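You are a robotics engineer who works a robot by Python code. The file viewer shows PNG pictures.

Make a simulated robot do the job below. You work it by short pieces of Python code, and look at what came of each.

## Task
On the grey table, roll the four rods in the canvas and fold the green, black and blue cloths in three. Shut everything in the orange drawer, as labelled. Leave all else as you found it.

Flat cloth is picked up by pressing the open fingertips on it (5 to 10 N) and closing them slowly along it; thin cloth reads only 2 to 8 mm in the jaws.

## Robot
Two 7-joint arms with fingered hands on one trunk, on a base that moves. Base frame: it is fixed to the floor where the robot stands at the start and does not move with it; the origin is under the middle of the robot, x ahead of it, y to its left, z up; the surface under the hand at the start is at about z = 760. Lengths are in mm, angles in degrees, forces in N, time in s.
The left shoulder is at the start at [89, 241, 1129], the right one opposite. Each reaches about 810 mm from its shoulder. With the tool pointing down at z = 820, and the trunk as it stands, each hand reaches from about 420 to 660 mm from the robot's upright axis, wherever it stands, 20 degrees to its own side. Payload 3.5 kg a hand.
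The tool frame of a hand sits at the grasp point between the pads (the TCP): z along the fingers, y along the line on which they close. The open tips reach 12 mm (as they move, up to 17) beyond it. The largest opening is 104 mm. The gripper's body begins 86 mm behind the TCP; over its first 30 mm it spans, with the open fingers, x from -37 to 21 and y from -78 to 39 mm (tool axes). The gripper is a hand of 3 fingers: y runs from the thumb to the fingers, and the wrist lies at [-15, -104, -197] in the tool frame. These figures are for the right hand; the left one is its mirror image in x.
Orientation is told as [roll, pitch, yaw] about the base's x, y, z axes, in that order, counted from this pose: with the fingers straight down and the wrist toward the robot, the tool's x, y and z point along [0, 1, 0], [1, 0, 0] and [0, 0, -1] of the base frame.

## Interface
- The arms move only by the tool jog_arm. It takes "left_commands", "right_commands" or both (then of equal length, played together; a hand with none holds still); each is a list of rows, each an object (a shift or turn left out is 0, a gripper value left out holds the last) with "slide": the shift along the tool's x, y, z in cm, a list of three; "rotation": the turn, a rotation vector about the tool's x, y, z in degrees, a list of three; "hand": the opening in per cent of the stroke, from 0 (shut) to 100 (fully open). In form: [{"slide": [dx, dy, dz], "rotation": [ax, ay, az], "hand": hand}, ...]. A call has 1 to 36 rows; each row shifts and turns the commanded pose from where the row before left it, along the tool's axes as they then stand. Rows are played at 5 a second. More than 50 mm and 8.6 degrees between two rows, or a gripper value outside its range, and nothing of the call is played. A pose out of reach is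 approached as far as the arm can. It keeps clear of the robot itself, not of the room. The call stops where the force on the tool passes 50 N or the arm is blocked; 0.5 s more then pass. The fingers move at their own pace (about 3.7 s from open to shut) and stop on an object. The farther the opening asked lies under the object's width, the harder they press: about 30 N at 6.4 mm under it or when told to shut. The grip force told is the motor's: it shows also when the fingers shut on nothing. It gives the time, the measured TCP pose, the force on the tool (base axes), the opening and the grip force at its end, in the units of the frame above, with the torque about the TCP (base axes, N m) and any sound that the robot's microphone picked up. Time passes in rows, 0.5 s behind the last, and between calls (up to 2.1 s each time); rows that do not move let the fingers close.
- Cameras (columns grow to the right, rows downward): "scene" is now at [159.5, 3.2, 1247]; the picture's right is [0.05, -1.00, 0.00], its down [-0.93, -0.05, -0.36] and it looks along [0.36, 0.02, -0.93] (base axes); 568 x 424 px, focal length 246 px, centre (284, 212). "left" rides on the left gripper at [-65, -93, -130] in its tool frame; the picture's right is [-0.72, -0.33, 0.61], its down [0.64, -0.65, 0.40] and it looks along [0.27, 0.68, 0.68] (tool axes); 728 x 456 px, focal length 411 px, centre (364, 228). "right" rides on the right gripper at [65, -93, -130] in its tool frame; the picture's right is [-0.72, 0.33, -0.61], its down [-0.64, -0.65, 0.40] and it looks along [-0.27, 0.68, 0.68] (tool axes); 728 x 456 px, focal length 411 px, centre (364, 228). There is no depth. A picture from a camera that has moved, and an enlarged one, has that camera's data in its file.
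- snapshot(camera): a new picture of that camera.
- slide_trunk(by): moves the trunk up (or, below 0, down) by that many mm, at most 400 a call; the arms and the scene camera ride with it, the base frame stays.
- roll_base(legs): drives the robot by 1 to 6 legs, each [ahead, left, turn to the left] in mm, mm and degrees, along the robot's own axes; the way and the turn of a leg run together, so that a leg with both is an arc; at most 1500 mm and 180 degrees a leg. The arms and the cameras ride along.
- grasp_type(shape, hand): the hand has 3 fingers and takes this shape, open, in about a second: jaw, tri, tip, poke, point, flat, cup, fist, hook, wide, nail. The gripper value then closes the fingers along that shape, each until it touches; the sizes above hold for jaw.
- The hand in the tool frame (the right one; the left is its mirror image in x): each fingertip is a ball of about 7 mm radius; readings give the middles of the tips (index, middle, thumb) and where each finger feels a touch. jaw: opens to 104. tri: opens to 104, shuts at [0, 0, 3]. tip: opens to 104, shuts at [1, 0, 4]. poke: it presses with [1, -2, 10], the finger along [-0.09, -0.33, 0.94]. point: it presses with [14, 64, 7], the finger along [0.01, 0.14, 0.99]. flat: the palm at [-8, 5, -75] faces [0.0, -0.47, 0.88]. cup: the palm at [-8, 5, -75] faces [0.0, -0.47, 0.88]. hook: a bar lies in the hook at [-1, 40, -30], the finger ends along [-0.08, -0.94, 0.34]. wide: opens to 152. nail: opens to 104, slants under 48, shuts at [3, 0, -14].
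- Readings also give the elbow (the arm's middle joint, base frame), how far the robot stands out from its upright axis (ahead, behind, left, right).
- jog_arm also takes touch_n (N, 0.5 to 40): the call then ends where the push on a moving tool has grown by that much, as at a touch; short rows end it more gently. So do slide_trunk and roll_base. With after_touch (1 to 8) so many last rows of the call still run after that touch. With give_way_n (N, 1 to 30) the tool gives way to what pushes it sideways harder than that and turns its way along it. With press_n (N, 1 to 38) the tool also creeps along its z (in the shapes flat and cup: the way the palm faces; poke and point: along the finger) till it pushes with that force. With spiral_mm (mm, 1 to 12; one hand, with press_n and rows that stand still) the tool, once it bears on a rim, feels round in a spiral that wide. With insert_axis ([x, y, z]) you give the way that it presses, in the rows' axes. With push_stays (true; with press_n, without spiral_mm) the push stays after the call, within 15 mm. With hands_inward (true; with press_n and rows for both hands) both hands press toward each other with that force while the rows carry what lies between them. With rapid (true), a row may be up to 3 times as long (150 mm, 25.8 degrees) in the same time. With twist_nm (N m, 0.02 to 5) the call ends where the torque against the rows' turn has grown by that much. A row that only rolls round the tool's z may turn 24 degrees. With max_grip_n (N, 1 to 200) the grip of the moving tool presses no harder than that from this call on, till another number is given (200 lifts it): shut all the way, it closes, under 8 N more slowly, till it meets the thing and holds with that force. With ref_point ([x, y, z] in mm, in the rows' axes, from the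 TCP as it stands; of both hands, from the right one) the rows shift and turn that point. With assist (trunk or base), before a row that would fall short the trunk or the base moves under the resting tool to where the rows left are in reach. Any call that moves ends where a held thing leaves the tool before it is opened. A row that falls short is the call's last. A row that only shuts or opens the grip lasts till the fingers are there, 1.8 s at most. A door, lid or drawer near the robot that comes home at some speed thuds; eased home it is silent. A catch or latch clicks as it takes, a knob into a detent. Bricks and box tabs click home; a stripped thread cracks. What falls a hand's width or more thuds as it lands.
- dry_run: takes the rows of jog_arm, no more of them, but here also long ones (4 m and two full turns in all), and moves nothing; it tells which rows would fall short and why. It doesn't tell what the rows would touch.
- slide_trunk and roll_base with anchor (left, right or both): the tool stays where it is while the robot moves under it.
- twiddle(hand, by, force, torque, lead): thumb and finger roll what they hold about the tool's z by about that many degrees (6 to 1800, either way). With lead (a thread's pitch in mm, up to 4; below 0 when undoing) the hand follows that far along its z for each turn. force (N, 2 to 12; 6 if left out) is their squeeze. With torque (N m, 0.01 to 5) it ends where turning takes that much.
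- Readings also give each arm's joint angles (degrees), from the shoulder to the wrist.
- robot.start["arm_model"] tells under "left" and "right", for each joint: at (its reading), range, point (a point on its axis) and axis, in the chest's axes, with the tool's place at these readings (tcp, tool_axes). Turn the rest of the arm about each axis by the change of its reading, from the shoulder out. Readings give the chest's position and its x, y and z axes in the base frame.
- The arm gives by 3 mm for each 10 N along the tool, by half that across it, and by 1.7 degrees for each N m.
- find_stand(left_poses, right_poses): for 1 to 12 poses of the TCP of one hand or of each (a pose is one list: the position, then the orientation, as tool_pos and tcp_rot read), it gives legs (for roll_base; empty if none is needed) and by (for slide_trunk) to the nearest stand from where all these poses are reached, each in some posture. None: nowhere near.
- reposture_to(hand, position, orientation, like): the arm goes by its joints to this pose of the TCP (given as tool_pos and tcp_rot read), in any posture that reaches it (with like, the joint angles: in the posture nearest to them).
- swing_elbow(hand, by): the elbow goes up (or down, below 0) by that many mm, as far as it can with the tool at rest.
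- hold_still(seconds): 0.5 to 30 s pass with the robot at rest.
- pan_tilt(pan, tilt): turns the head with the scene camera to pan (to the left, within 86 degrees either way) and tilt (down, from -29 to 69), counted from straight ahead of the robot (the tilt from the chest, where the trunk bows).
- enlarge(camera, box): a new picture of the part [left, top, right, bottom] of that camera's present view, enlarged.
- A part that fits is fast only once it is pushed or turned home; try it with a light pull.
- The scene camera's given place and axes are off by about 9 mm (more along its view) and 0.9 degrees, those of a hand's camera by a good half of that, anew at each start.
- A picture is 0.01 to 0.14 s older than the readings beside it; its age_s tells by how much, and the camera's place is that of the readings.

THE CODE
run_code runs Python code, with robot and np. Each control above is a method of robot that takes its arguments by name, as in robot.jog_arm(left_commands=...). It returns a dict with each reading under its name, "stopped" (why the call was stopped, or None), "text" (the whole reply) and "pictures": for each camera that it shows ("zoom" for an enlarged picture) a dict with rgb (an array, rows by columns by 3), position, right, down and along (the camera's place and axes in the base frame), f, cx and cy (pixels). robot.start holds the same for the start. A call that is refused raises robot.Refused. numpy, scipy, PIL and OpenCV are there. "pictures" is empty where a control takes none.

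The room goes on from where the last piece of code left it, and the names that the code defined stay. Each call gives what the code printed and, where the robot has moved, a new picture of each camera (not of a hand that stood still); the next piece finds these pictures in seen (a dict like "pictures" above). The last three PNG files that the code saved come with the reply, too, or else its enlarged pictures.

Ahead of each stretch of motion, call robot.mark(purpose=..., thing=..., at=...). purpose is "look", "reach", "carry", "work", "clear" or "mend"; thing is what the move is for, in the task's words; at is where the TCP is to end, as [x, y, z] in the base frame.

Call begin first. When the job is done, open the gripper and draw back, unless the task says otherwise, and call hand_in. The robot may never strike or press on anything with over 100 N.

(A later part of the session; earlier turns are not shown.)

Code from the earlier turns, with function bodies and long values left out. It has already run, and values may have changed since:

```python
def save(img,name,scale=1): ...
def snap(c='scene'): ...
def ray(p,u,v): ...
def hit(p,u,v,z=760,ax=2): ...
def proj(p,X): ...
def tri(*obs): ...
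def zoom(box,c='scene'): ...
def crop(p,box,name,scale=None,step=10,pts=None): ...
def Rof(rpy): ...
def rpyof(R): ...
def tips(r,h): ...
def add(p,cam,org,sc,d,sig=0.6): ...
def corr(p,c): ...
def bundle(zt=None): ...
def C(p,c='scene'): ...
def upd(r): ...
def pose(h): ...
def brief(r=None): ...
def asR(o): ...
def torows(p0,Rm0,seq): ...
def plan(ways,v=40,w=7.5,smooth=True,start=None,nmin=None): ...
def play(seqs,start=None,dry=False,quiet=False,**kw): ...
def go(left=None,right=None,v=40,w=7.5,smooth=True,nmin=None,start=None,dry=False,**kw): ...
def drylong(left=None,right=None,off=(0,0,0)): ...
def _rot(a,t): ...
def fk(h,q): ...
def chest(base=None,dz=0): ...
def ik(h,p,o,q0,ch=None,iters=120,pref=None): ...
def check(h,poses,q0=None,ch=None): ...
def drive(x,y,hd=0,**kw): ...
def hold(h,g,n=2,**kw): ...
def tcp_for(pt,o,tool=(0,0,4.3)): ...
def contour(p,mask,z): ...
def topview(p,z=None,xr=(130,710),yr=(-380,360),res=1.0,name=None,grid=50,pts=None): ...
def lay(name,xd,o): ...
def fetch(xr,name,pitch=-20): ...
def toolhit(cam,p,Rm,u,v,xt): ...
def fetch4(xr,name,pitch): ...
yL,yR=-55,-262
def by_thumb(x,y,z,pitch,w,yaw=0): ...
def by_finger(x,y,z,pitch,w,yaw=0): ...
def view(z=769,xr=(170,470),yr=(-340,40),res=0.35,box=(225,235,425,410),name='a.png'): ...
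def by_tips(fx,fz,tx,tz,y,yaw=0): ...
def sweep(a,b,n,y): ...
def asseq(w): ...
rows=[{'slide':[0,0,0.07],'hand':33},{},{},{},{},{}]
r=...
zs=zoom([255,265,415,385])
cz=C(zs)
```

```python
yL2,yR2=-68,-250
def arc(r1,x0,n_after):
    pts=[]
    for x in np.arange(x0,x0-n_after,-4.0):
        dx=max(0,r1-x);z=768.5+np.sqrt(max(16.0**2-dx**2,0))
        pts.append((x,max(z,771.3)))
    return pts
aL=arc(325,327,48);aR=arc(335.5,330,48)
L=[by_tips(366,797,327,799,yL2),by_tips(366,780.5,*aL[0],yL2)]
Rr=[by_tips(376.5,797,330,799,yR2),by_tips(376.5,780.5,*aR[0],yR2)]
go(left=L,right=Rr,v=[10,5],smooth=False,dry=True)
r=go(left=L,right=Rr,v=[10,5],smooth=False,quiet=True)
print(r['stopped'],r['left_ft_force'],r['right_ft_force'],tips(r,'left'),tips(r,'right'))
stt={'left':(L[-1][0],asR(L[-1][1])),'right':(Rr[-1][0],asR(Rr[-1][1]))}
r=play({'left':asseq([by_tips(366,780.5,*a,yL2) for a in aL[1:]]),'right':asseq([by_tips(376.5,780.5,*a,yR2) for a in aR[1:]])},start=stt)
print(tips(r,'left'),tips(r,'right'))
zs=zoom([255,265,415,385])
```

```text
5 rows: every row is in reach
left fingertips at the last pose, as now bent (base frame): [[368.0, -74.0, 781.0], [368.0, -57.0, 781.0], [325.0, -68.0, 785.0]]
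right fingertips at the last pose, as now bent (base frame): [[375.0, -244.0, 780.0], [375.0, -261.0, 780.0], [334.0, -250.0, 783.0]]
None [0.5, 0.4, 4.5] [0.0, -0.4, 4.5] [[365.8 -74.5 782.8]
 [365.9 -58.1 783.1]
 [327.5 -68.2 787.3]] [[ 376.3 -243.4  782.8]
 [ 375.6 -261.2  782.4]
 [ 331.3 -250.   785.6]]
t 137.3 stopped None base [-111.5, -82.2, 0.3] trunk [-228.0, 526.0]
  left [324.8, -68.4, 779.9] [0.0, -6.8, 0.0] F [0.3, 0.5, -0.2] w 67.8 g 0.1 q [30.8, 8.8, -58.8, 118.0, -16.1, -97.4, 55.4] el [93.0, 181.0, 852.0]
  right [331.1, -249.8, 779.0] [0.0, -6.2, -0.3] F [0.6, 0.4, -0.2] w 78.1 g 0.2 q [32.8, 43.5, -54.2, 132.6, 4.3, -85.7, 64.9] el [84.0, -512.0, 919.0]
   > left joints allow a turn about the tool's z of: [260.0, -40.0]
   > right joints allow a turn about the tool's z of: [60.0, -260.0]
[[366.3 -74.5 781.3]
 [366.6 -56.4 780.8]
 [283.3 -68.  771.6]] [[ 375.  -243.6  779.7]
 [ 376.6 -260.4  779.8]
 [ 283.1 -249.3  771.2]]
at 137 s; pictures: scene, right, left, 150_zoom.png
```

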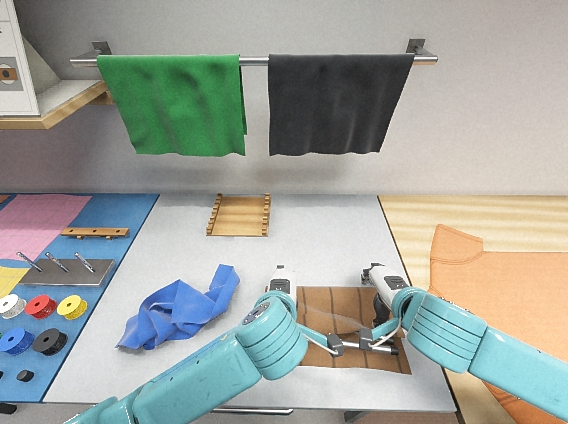

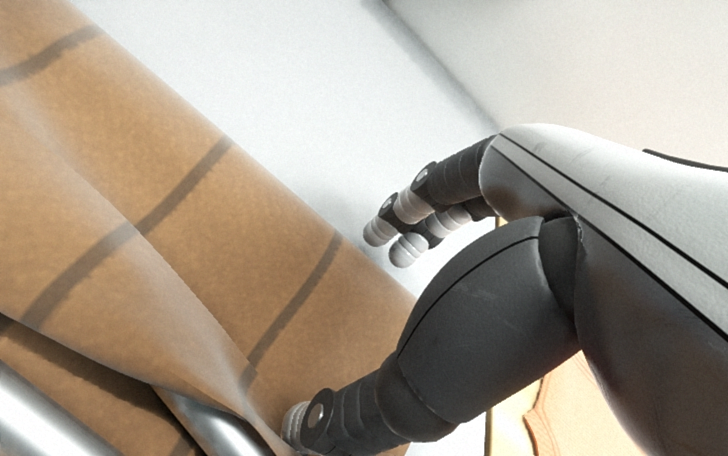

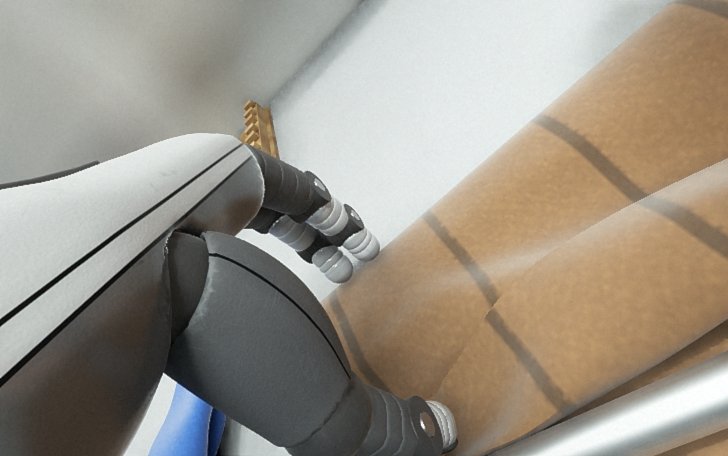

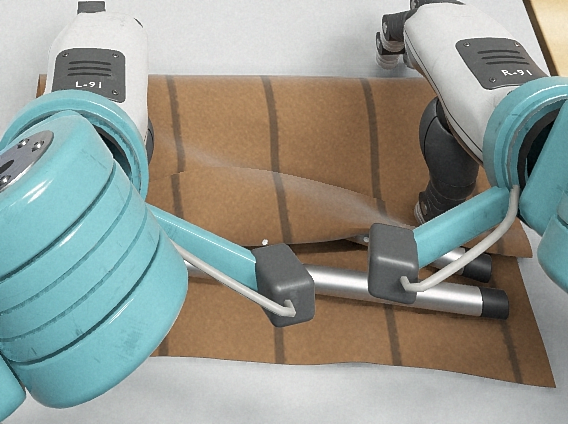

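```python
pl,Rl=pose('left');pr,Rr_=pose('right')
r=go(left=[(pl+[0,0,25],Rl,None),([400,20,850],[0,-7,0],None)],right=[(pr+[0,0,25],Rr_,None),([400,-300,850],[0,-7,0],None)],v=[8,30])
zs=zoom([230,260,430,410]);save(zs['rgb'],'b.png',2);cz=C(zs)
topview(cz,z=769,xr=(150,420),yr=(-330,10),res=0.3,name='a.png',grid=20)
```

```text
t 139.6 stopped None base [-111.5, -82.2, 0.3] trunk [-228.0, 526.0]
  left [399.9, 20.4, 850.0] [0.0, -6.7, 0.0] F [-0.5, -0.4, -0.8] w 68.0 g 0.1 q [40.2, 17.2, -41.6, 121.5, 2.9, -99.1, 44.5] el [139.0, 231.0, 884.0]
  right [400.3, -300.0, 850.1] [-0.1, -7.0, 0.3] F [-0.1, 0.0, -0.2] w 76.2 g 0.0 q [43.2, 48.4, -42.8, 127.8, 23.5, -83.5, 55.1] el [114.0, -534.0, 959.0]
   > left joints allow a turn about the tool's z of: [240.0, -50.0]
   > right joints allow a turn about the tool's z of: [40.0, -230.0]
at 140 s; pictures: scene, right, left, b.png, a.png
```

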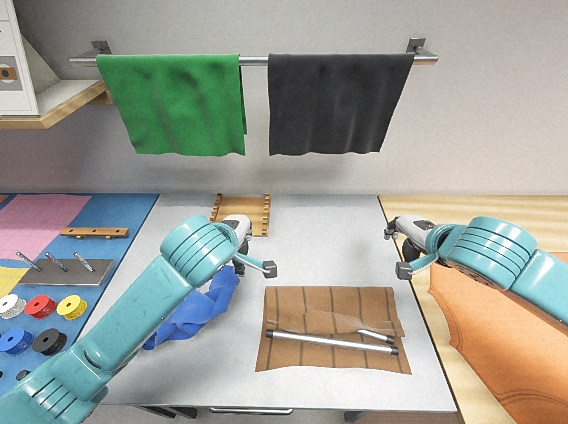

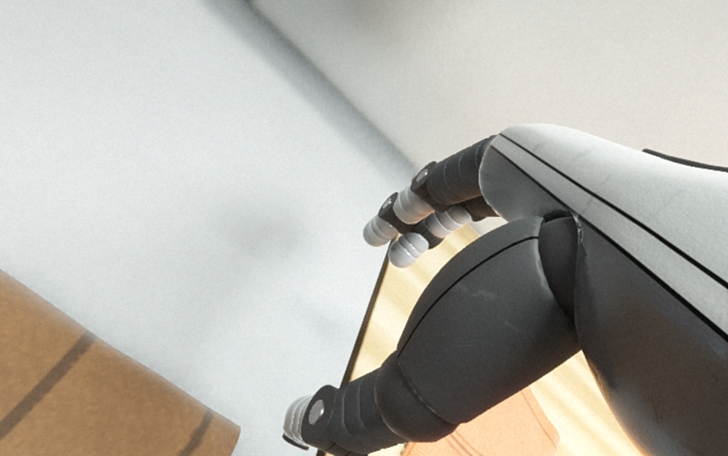

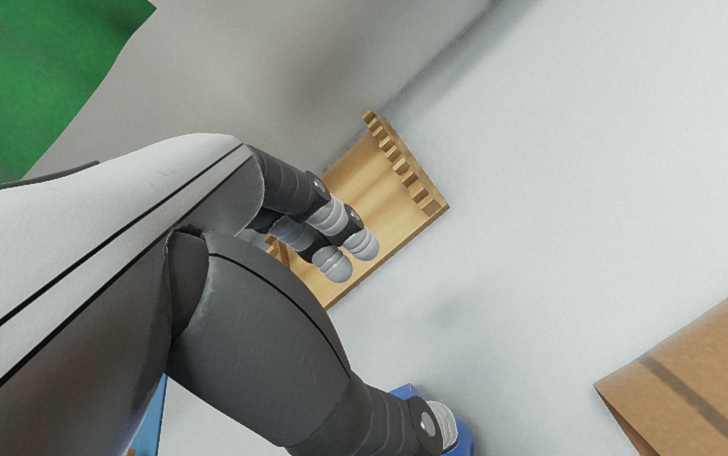

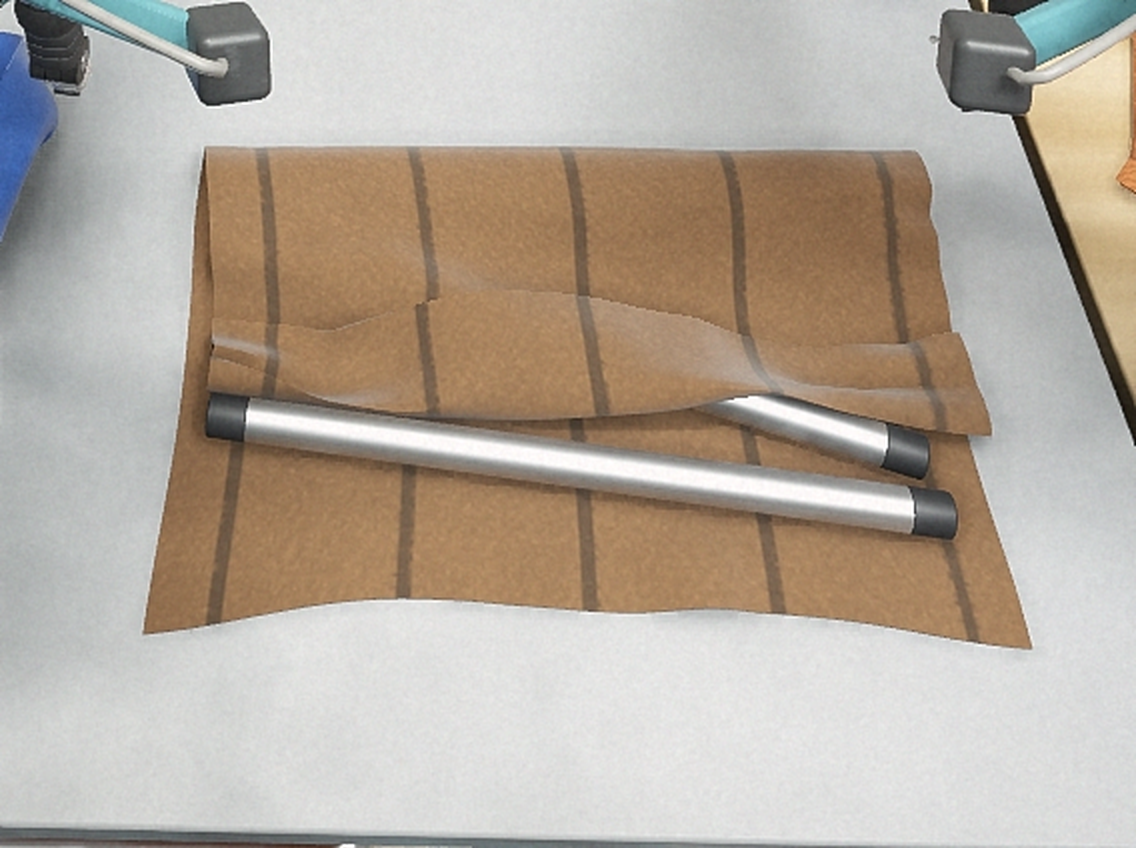

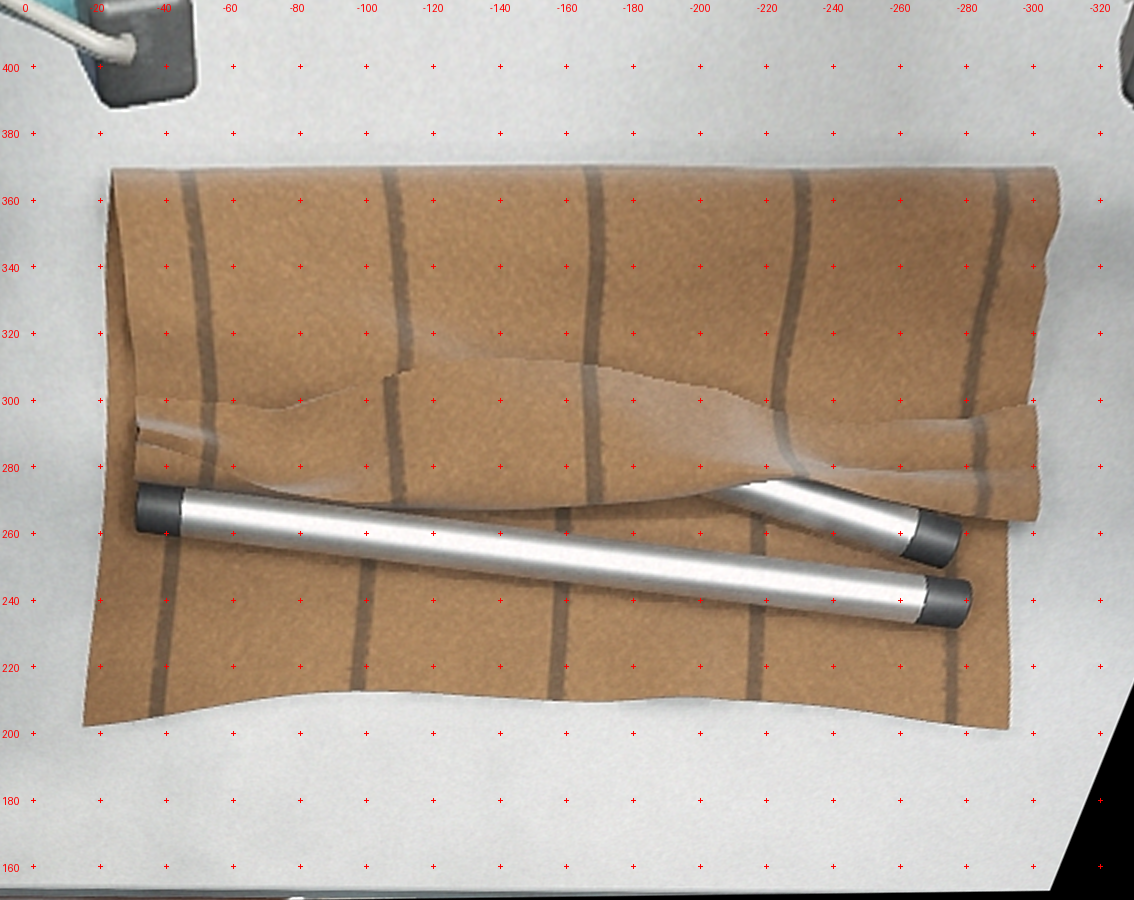

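```python
robot.mark(purpose='mend',thing='open the far flap of the canvas',at=[420,-60,786])
yL,yR=-60,-262
def at(x,z,y,d=25): return by_tips(x+d/2,z,x-d/2,z,y)
r=go(left=[at(330,805,yL),at(327,782,yL),at(420,782,yL),at(420,800,yL)],right=[at(330,805,yR),at(327,782,yR),at(420,782,yR),at(420,800,yR)],v=[20,7,8,10],nmin=[12,1,1,1],smooth=False,max_grip_n=6)
zs=zoom([230,230,430,400]);cz=C(zs)
topview(cz,z=769,xr=(170,500),yr=(-330,10),res=0.35,name='a.png',grid=20)
```

```text
t 145.8 stopped stopped in row 28 (left hand): the held thing left the tool; the commanded pose is now the measured one base [-111.5, -82.2, 0.3] trunk [-228.0, 526.0]
  left [418.3, -59.8, 787.9] [0.0, -1.6, 0.1] F [-0.6, 0.4, 0.5] w 10.6 g 0.2 q [42.4, 4.8, -48.4, 100.4, -2.2, -91.9, 48.2] el [151.0, 164.0, 882.0]
  right [417.6, -261.8, 787.7] [-0.1, -1.4, -0.2] F [-0.4, -0.1, 0.2] w 10.1 g 0.0 q [44.8, 38.3, -49.5, 114.6, 19.8, -81.7, 54.5] el [136.0, -491.0, 932.0]
   > left joints allow a turn about the tool's z of: [150.0, -60.0]
   > right joints allow a turn about the tool's z of: [50.0, -210.0]
   > stopped in row 28 (left hand): the held thing left the tool; the commanded pose is now the measured one
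at 146 s; pictures: scene, right, left, a.png
```

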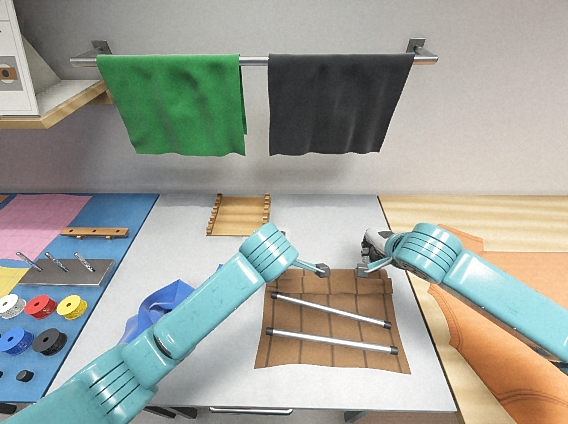

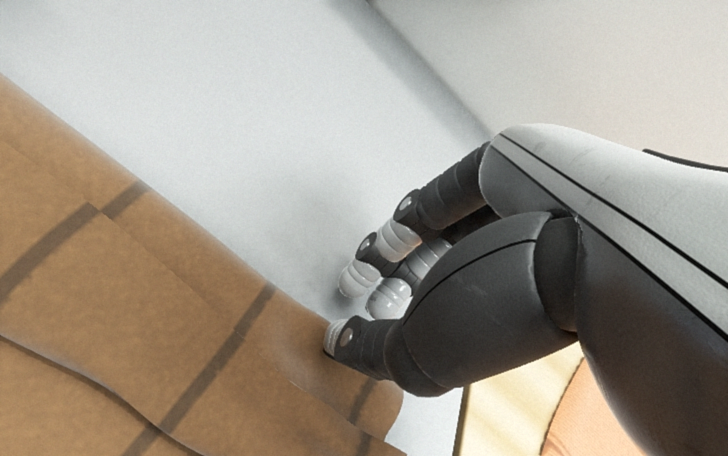

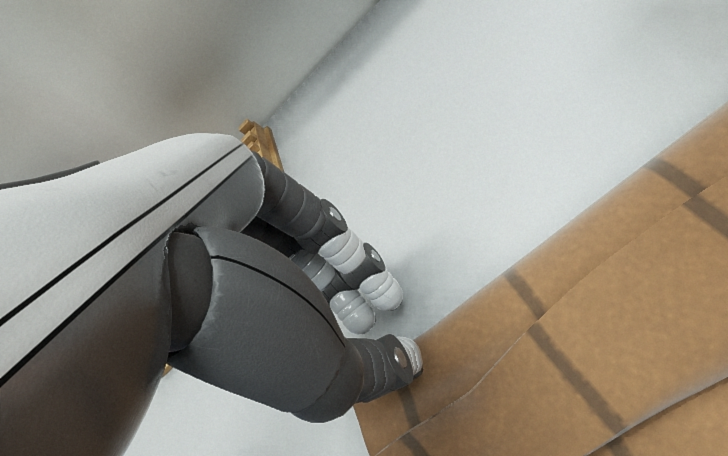

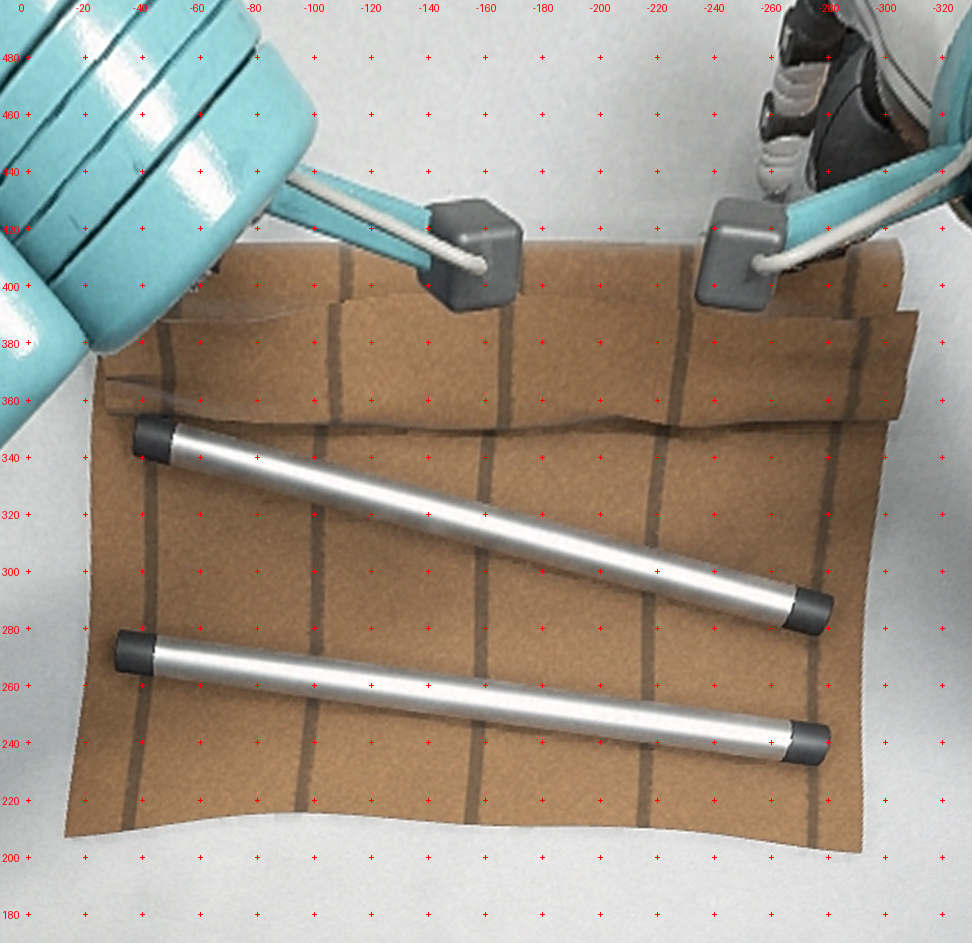

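```python
def run(left=None,right=None,**kw):
    """like go, but carries on where the empty hand's 'held thing left' stop fires"""
    ways={h:x for h,x in(('left',left),('right',right)) if x}
    pk={k:kw.pop(k) for k in('v','w','smooth','nmin') if k in kw}
    seqs=plan(ways,**pk)
    return runseq(seqs,**kw)
import re
def runseq(seqs,quiet=False,**kw):
    i=0;N=len(next(iter(seqs.values())));start=None
    while i<N:
        part={h:s[i:i+36] for h,s in seqs.items()}
        r=play(part,quiet=True,start=start,**kw);n=len(next(iter(part.values())))
        if r['stopped'] and 'held thing left' in r['stopped']:
            k=int(re.search(r'row (\d+)',r['stopped']).group(1));print('note:',r['stopped'][:70],'of',n);i+=k;start=None
        elif r['stopped']: print('STOP',r['stopped']);break
        else: i+=n;start={h:(s[-1][0],s[-1][1]) for h,s in part.items()}
    if not quiet: brief(r)
    return r
r=run(left=[at(416,797,yL),at(373,797,yL),at(373,782.5,yL),at(466,782.5,yL),at(468,802,yL)],right=[at(416,797,yR),at(373,797,yR),at(373,782.5,yR),at(466,782.5,yR),at(468,802,yR)],v=[12,22,8,8,10],smooth=False)
zs=zoom([230,215,430,400]);cz=C(zs)
topview(cz,z=769,xr=(190,540),yr=(-330,10),res=0.35,name='a.png',grid=20)
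```

```text
t 150.9 stopped None base [-111.5, -82.2, 0.3] trunk [-228.0, 526.0]
  left [468.9, -59.6, 804.2] [0.0, -1.2, 0.1] F [-0.2, 0.5, -0.1] w 9.7 g 0.1 q [49.5, 1.9, -44.9, 89.4, 1.7, -88.1, 44.7] el [181.0, 150.0, 907.0]
  right [469.1, -262.4, 804.9] [-0.1, -1.4, -0.2] F [0.2, 0.2, -0.8] w 10.8 g 0.1 q [51.6, 33.9, -48.4, 103.8, 23.6, -79.7, 48.9] el [167.0, -471.0, 944.0]
   > left joints allow a turn about the tool's z of: [120.0, -80.0]
   > right joints allow a turn about the tool's z of: [60.0, -130.0]
at 151 s; pictures: scene, right, left, a.png
```

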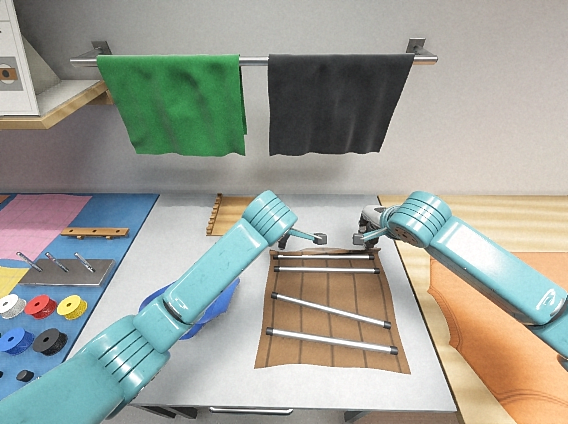

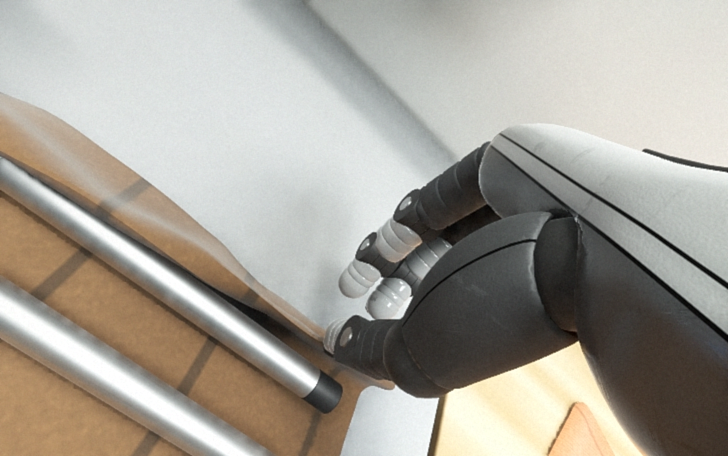

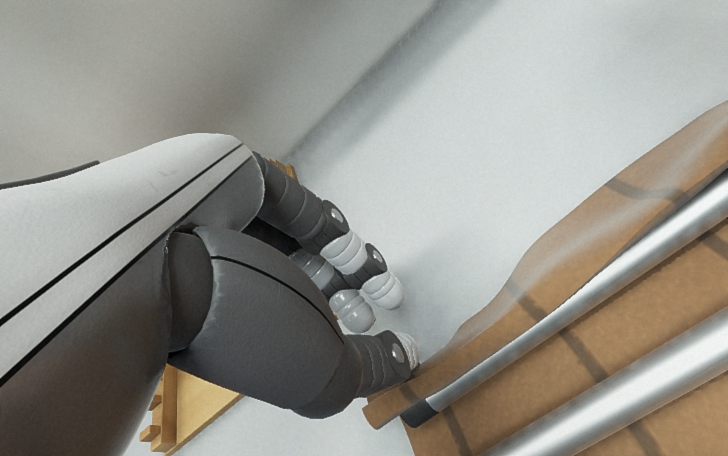

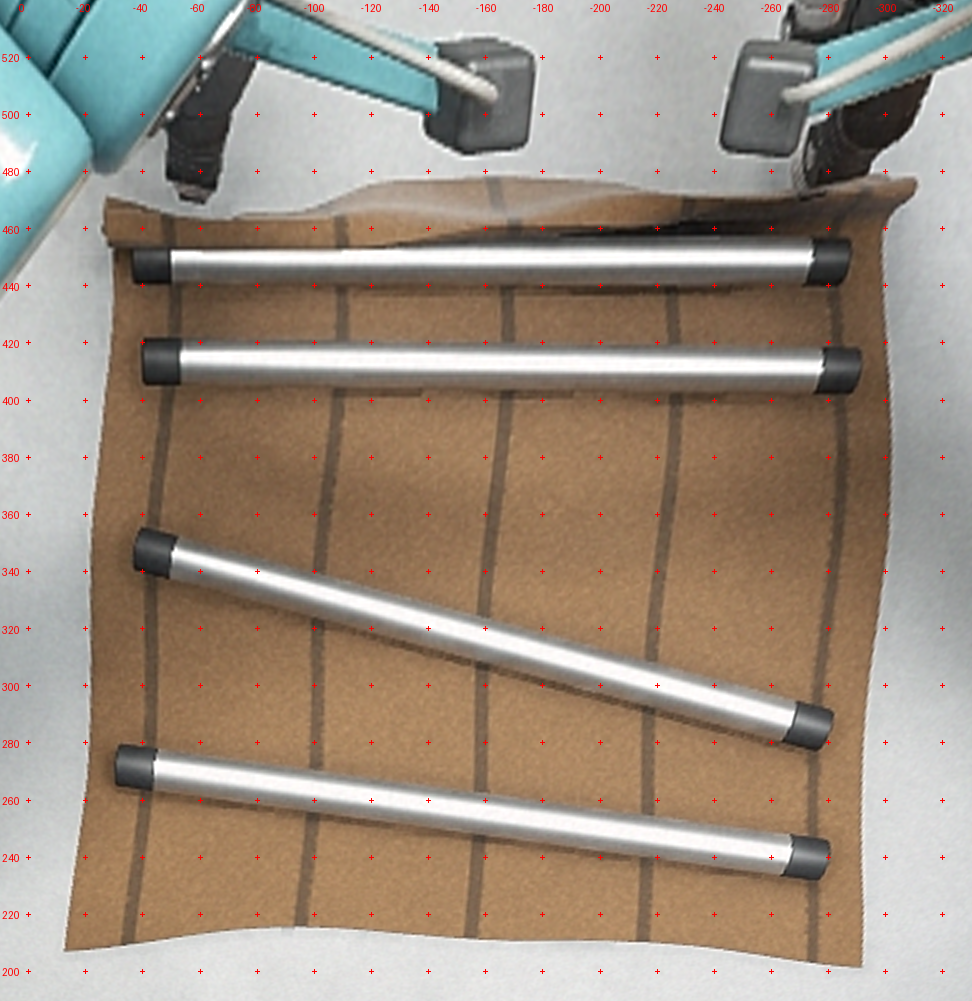

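```python
robot.mark(purpose='mend',thing='gather the four rods',at=[340,-60,783])
def F(x,z,y): return by_finger(x,y,z,20,25)
r=run(left=[F(440,802,yL),F(439,787.5,yL),F(474,785,yL),F(474,774,yL),F(430,774,yL)],right=[F(442,802,yR),F(441,787.5,yR),F(478,785,yR),F(478,774,yR),F(430,774,yR)],v=[15,8,9,6,8],smooth=False)
zs=zoom([230,205,430,400]);cz=C(zs)
topview(cz,z=769,xr=(190,560),yr=(-330,10),res=0.35,name='a.png',grid=20)
```

```text
t 154.7 stopped None base [-111.5, -82.2, 0.3] trunk [-228.0, 526.0]
  left [412.7, -59.9, 784.8] [0.2, 19.7, -0.1] F [0.5, -0.4, -0.3] w 24.5 g 0.0 q [60.0, 6.8, -55.8, 84.3, 29.6, -97.2, 53.8] el [216.0, 172.0, 944.0]
  right [412.3, -261.9, 784.2] [0.1, 20.0, 0.2] F [0.9, 0.2, 0.1] w 25.1 g 0.1 q [53.7, 31.4, -47.1, 98.6, 39.7, -93.8, 44.4] el [178.0, -460.0, 946.0]
   > left joints allow a turn about the tool's z of: [100.0, -70.0]
   > right joints allow a turn about the tool's z of: [110.0, -110.0]
at 155 s; pictures: scene, right, left, a.png
```

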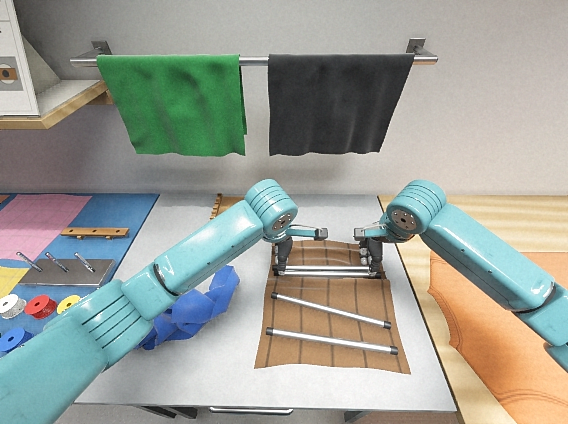

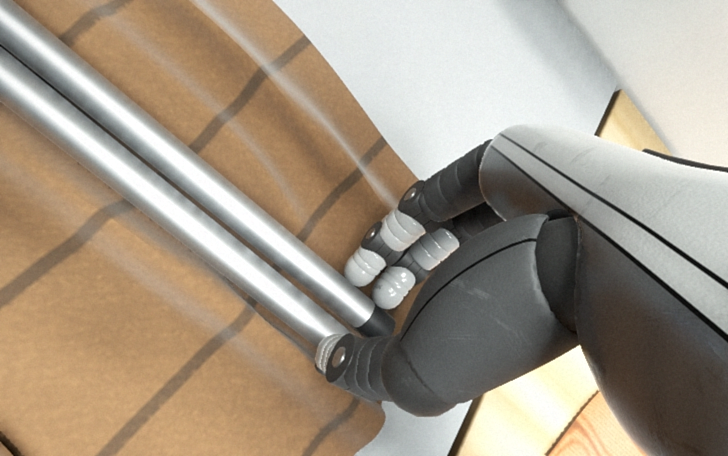

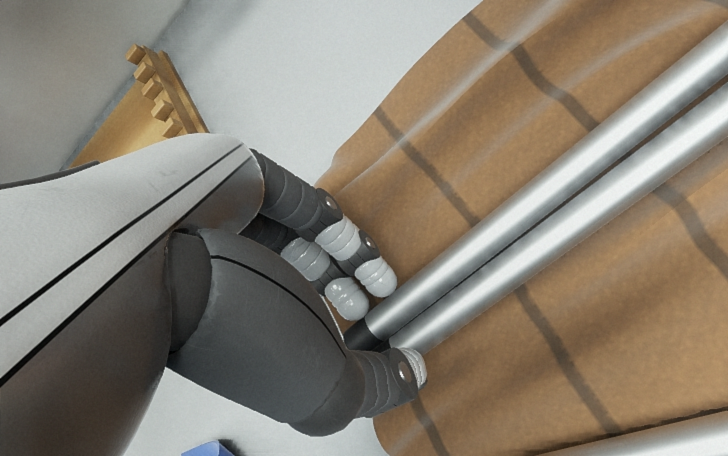

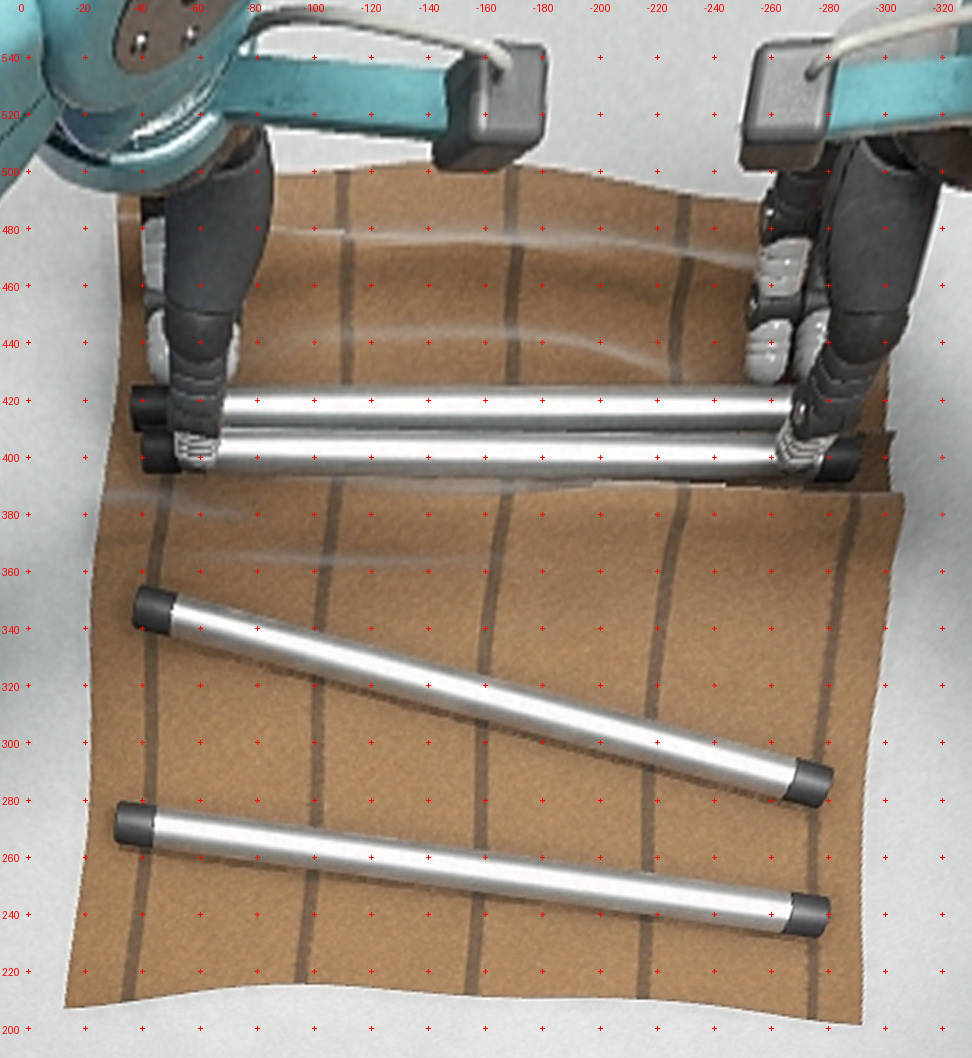

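```python
for b in([-170,-85],[-190,-85]):
    print(b)
    check('left',[([230,-60,775],[0,0,0]),([490,-60,772],[0,0,0]),([340,-60,810],[0,-55,0]),([250,-60,790],[0,-10,0])],None,chest(b))
    check('right',[([215,-255,775],[0,0,0]),([490,-260,772],[0,0,0]),([340,-260,810],[0,-55,0]),([250,-260,790],[0,-10,0])],None,chest(b))
```

```text
[-170, -85]
l [230 -60 775] [0. 0. 0.] q [  44.   17.  -72.  123.    1. -105.   73.] err 0 0 elb [ 87. 219. 886.] wr [126. -45. 972.]
l [490 -60 772] [0. 0. 0.] q [ 72.   5. -71.  60.  27. -66.  57.] err 0 0 elb [190. 154. 992.] wr [386. -45. 969.]
l [340 -60 810] [  0. -55.   0.] q [ 21.  13. -62. 103. -74. -63.  85.] err 0 0 elb [-16. 201. 838.] wr [119. -45. 838.]
l [250 -60 790] [  0. -10.   0.] q [ 12.  -1. -46. 124. -32. -89.  36.] err 0 0 elb [-57. 131. 829.] wr [113. -45. 966.]
r [ 215 -255  775] [0. 0. 0.] q [ 35.  48. -61. 140.   8. -91.  71.] err 0 0 elb [  22. -533.  934.] wr [ 111. -270.  972.]
r [ 490 -260  772] [0. 0. 0.] q [ 65.  26. -61.  75.  31. -64.  46.] err 0 0 elb [ 157. -437.  977.] wr [ 386. -275.  969.]
r [ 340 -260  810] [  0. -55.   0.] q [ 11.  37. -48. 116. -70. -53.  95.] err 0 0 elb [ -59. -488.  876.] wr [ 119. -275.  838.]
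r [ 250 -260  790] [  0. -10.   0.] q [ 14.  36. -38. 139.  -5. -85.  51.] err 0 0 elb [ -43. -490.  878.] wr [ 113. -275.  966.]
[-190, -85]
l [230 -60 775] [0. 0. 0.] q [  53.   19.  -77.  120.    9. -102.   80.] err 0 0 elb [101. 228. 916.] wr [126. -45. 972.]
l [490 -60 772] [0. 0. 0.] q [ 75.   2. -72.  50.  30. -61.  55.] err 0 0 elb [ 176.  137. 1005.] wr [386. -45. 969.]
l [340 -60 810] [  0. -55.   0.] q [ 24.  13. -62. 100. -72. -63.  86.] err 0 0 elb [-18. 199. 842.] wr [119. -45. 838.]
l [250 -60 790] [  0. -10.   0.] q [ 16.   0. -46. 121. -28. -89.  38.] err 0 0 elb [-52. 137. 832.] wr [113. -45. 966.]
r [ 215 -255  775] [0. 0. 0.] q [ 39.  48. -63. 137.  12. -89.  72.] err 0 0 elb [  17. -532.  942.] wr [ 111. -270.  972.]
r [ 490 -260  772] [0. 0. 0.] q [ 68.  23. -61.  68.  33. -61.  43.] err 0 0 elb [ 148. -422.  984.] wr [ 386. -275.  969.]
r [ 340 -260  810] [  0. -55.   0.] q [ 14.  35. -47. 113. -69. -51.  94.] err 0 0 elb [ -66. -483.  873.] wr [ 119. -275.  838.]
r [ 250 -260  790] [  0. -10.   0.] q [ 20.  38. -41. 136.  -2. -84.  54.] err 0 0 elb [ -39. -496.  887.] wr [ 113. -275.  966.]
at 155 s; pictures: none, as the robot has not moved
```

```python
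robot.mark(purpose='mend',thing='gather the four rods',at=[270,-66,774])
pl,Rl=pose('left');pr,Rr_=pose('right')
r=run(left=[(pl+[3,0,14],Rl,None),([385,-64,822],[0,5,0],8)],right=[(pr+[3,0,14],Rr_,None),([385,-252,822],[0,5,0],8)],v=[8,20],quiet=True)
r=drive(-182,-85)
yL,yR=-66,-248
L=[by_tips(247,800,225,796,yL),by_tips(247,772.5,225,767.8,yL)];Rr=[by_tips(232,800,212,796,yR),by_tips(232,772.5,212,767.8,yR)]
r=run(left=L,right=Rr,v=[25,6],smooth=False)
print(tips(r,'left'),tips(r,'right'))
```

```text
t 159.3 stopped None base [-178.4, -86.1, 0.5] trunk [-228.0, 526.0]
  left [235.4, -66.4, 775.2] [0.0, -13.8, -0.1] F [-0.6, 1.0, 3.8] w 9.1 g 0.1 q [49.7, 18.7, -85.7, 122.2, -11.0, -102.1, 83.2] el [94.0, 226.0, 901.0]
  right [221.4, -248.0, 775.0] [0.0, -15.0, 0.1] F [-0.7, -0.1, 3.2] w 6.5 g 0.0 q [25.6, 47.0, -63.1, 139.4, -16.4, -84.2, 73.2] el [-18.0, -528.0, 916.0]
   > left joints allow a turn about the tool's z of: [100.0, -40.0]
   > right joints allow a turn about the tool's z of: [70.0, -320.0]
[[246.2 -72.3 774.3]
 [246.6 -55.  774. ]
 [225.2 -66.5 769.9]] [[ 231.  -241.9  774.7]
 [ 232.3 -259.2  774.4]
 [ 212.2 -247.5  769.1]]
at 159 s; pictures: scene, right, left
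```

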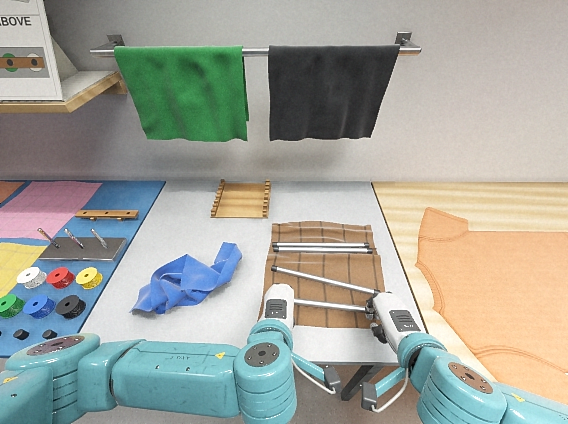

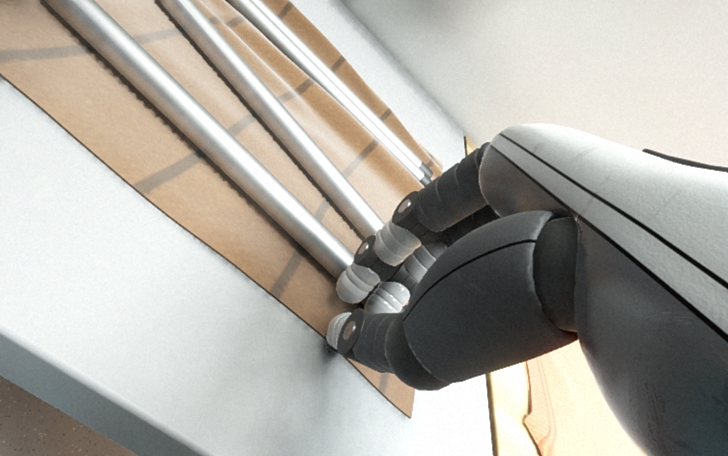

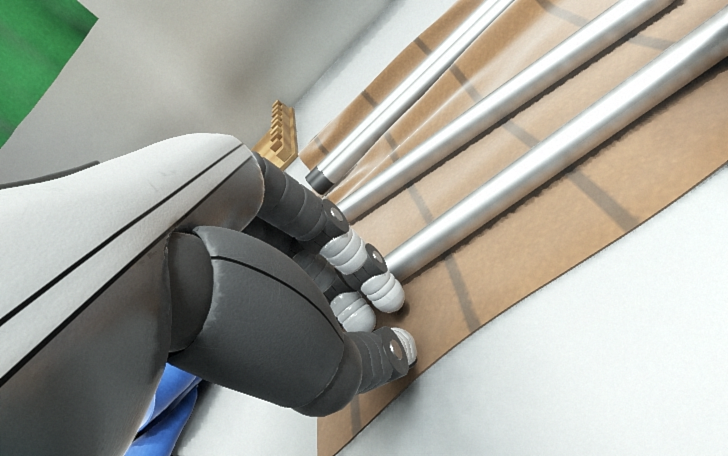

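```python
def stt_of(L,Rr): return {'left':(np.array(L[0]),asR(L[1])),'right':(np.array(Rr[0]),asR(Rr[1]))}
n=19
sl=sweep((247,772.5,225,767.8),(318,772.3,222,767.8),n,yL);sr=sweep((232,772.5,212,767.8),(318,772.3,210,767.8),n,yR)
r=play({'left':asseq(sl),'right':asseq(sr)},start=stt_of(L[-1],Rr[-1]))
print(tips(r,'left'),tips(r,'right'))
zs=zoom([240,200,420,370]);cz=C(zs)
topview(cz,z=769,xr=(170,540),yr=(-330,10),res=0.35,name='a.png',grid=20)
```

```text
t 163.7 stopped None base [-178.3, -86.1, 0.5] trunk [-228.0, 526.0]
  left [269.9, -66.3, 773.8] [0.2, -3.0, 0.0] F [0.1, -0.1, 0.7] w 81.9 g 0.0 q [53.5, 17.5, -76.2, 114.9, 6.5, -98.3, 77.3] el [113.0, 220.0, 915.0]
  right [263.6, -247.7, 773.9] [0.0, -2.7, 0.1] F [-0.1, -0.3, 0.2] w 94.0 g 0.1 q [36.0, 42.4, -55.3, 130.6, 9.1, -87.0, 64.6] el [29.0, -511.0, 920.0]
   > left joints allow a turn about the tool's z of: [250.0, -20.0]
   > right joints allow a turn about the tool's z of: [60.0, -250.0]
[[318.  -72.5 772.5]
 [318.1 -54.8 772.8]
 [217.9 -66.6 769. ]] [[ 317.8 -241.2  773. ]
 [ 316.5 -258.7  772.1]
 [ 208.4 -247.9  768.5]]
at 164 s; pictures: scene, right, left, a.png
```

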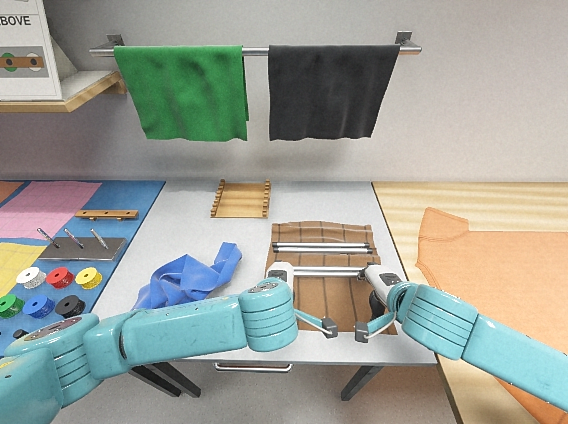

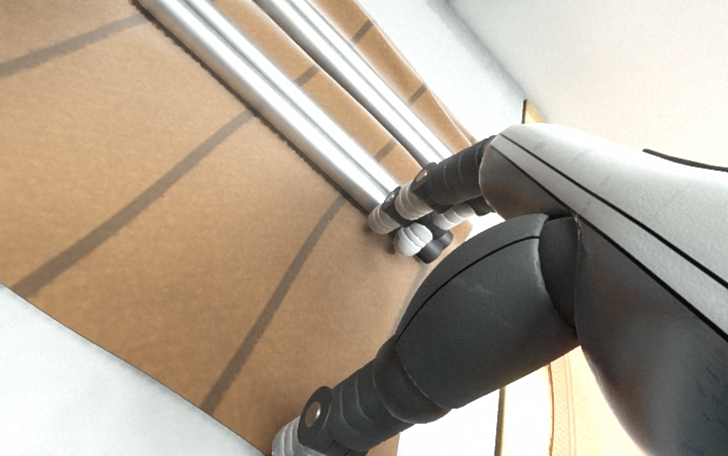

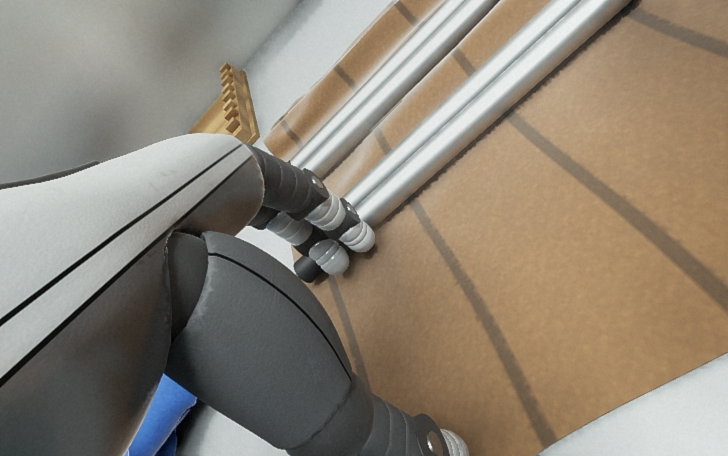

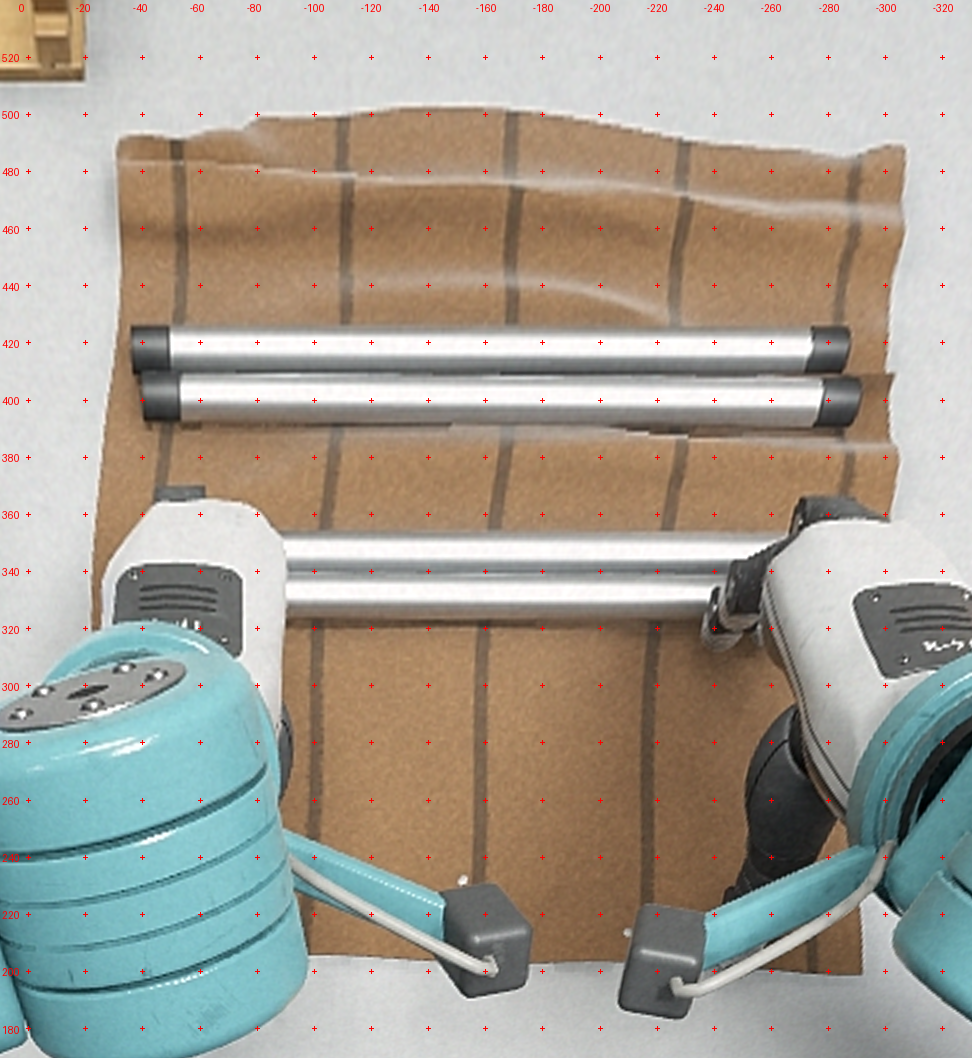

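```python
sl=sweep((318,773,220,772),(316,774,220,777),1,yL)+sweep((316,774,220,777),(316,774,262,777),8,yL)+sweep((316,774,262,777),(316,772.5,262,767),2,yL)+sweep((316,772.5,262,767),(343,772.3,243,766.8),11,yL)
sr=sweep((318,773,210,772),(316,774,210,777),1,yR)+sweep((316,774,210,777),(316,774,258,777),8,yR)+sweep((316,774,258,777),(316,772.5,258,767),2,yR)+sweep((316,772.5,258,767),(343,772.3,235,766.5),11,yR)
r=runseq({'left':asseq(sl),'right':asseq(sr)})
print(tips(r,'left'),tips(r,'right'))
zs=zoom([240,200,420,370]);cz=C(zs)
topview(cz,z=769,xr=(170,540),yr=(-330,10),res=0.35,name='a.png',grid=20)
```

```text
t 168.9 stopped None base [-178.4, -86.1, 0.5] trunk [-228.0, 526.0]
  left [292.6, -66.0, 773.8] [-0.1, -3.4, 0.0] F [-0.9, 0.5, 2.8] w 88.3 g 0.1 q [54.7, 17.3, -74.8, 111.0, 7.7, -94.7, 75.8] el [118.0, 220.0, 921.0]
  right [288.3, -248.3, 772.8] [-0.3, -3.0, 0.1] F [0.0, -0.1, 1.7] w 92.0 g 0.1 q [38.7, 41.0, -55.1, 125.7, 10.9, -84.7, 62.9] el [40.0, -505.0, 923.0]
   > left joints allow a turn about the tool's z of: [240.0, -30.0]
   > right joints allow a turn about the tool's z of: [40.0, -240.0]
[[341.8 -72.3 773.1]
 [341.9 -55.4 772.8]
 [240.4 -66.2 767.9]] [[ 341.5 -242.7  772. ]
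 [ 342.7 -258.8  771.1]
 [ 232.4 -248.2  767.7]]
at 169 s; pictures: scene, right, left, a.png
```

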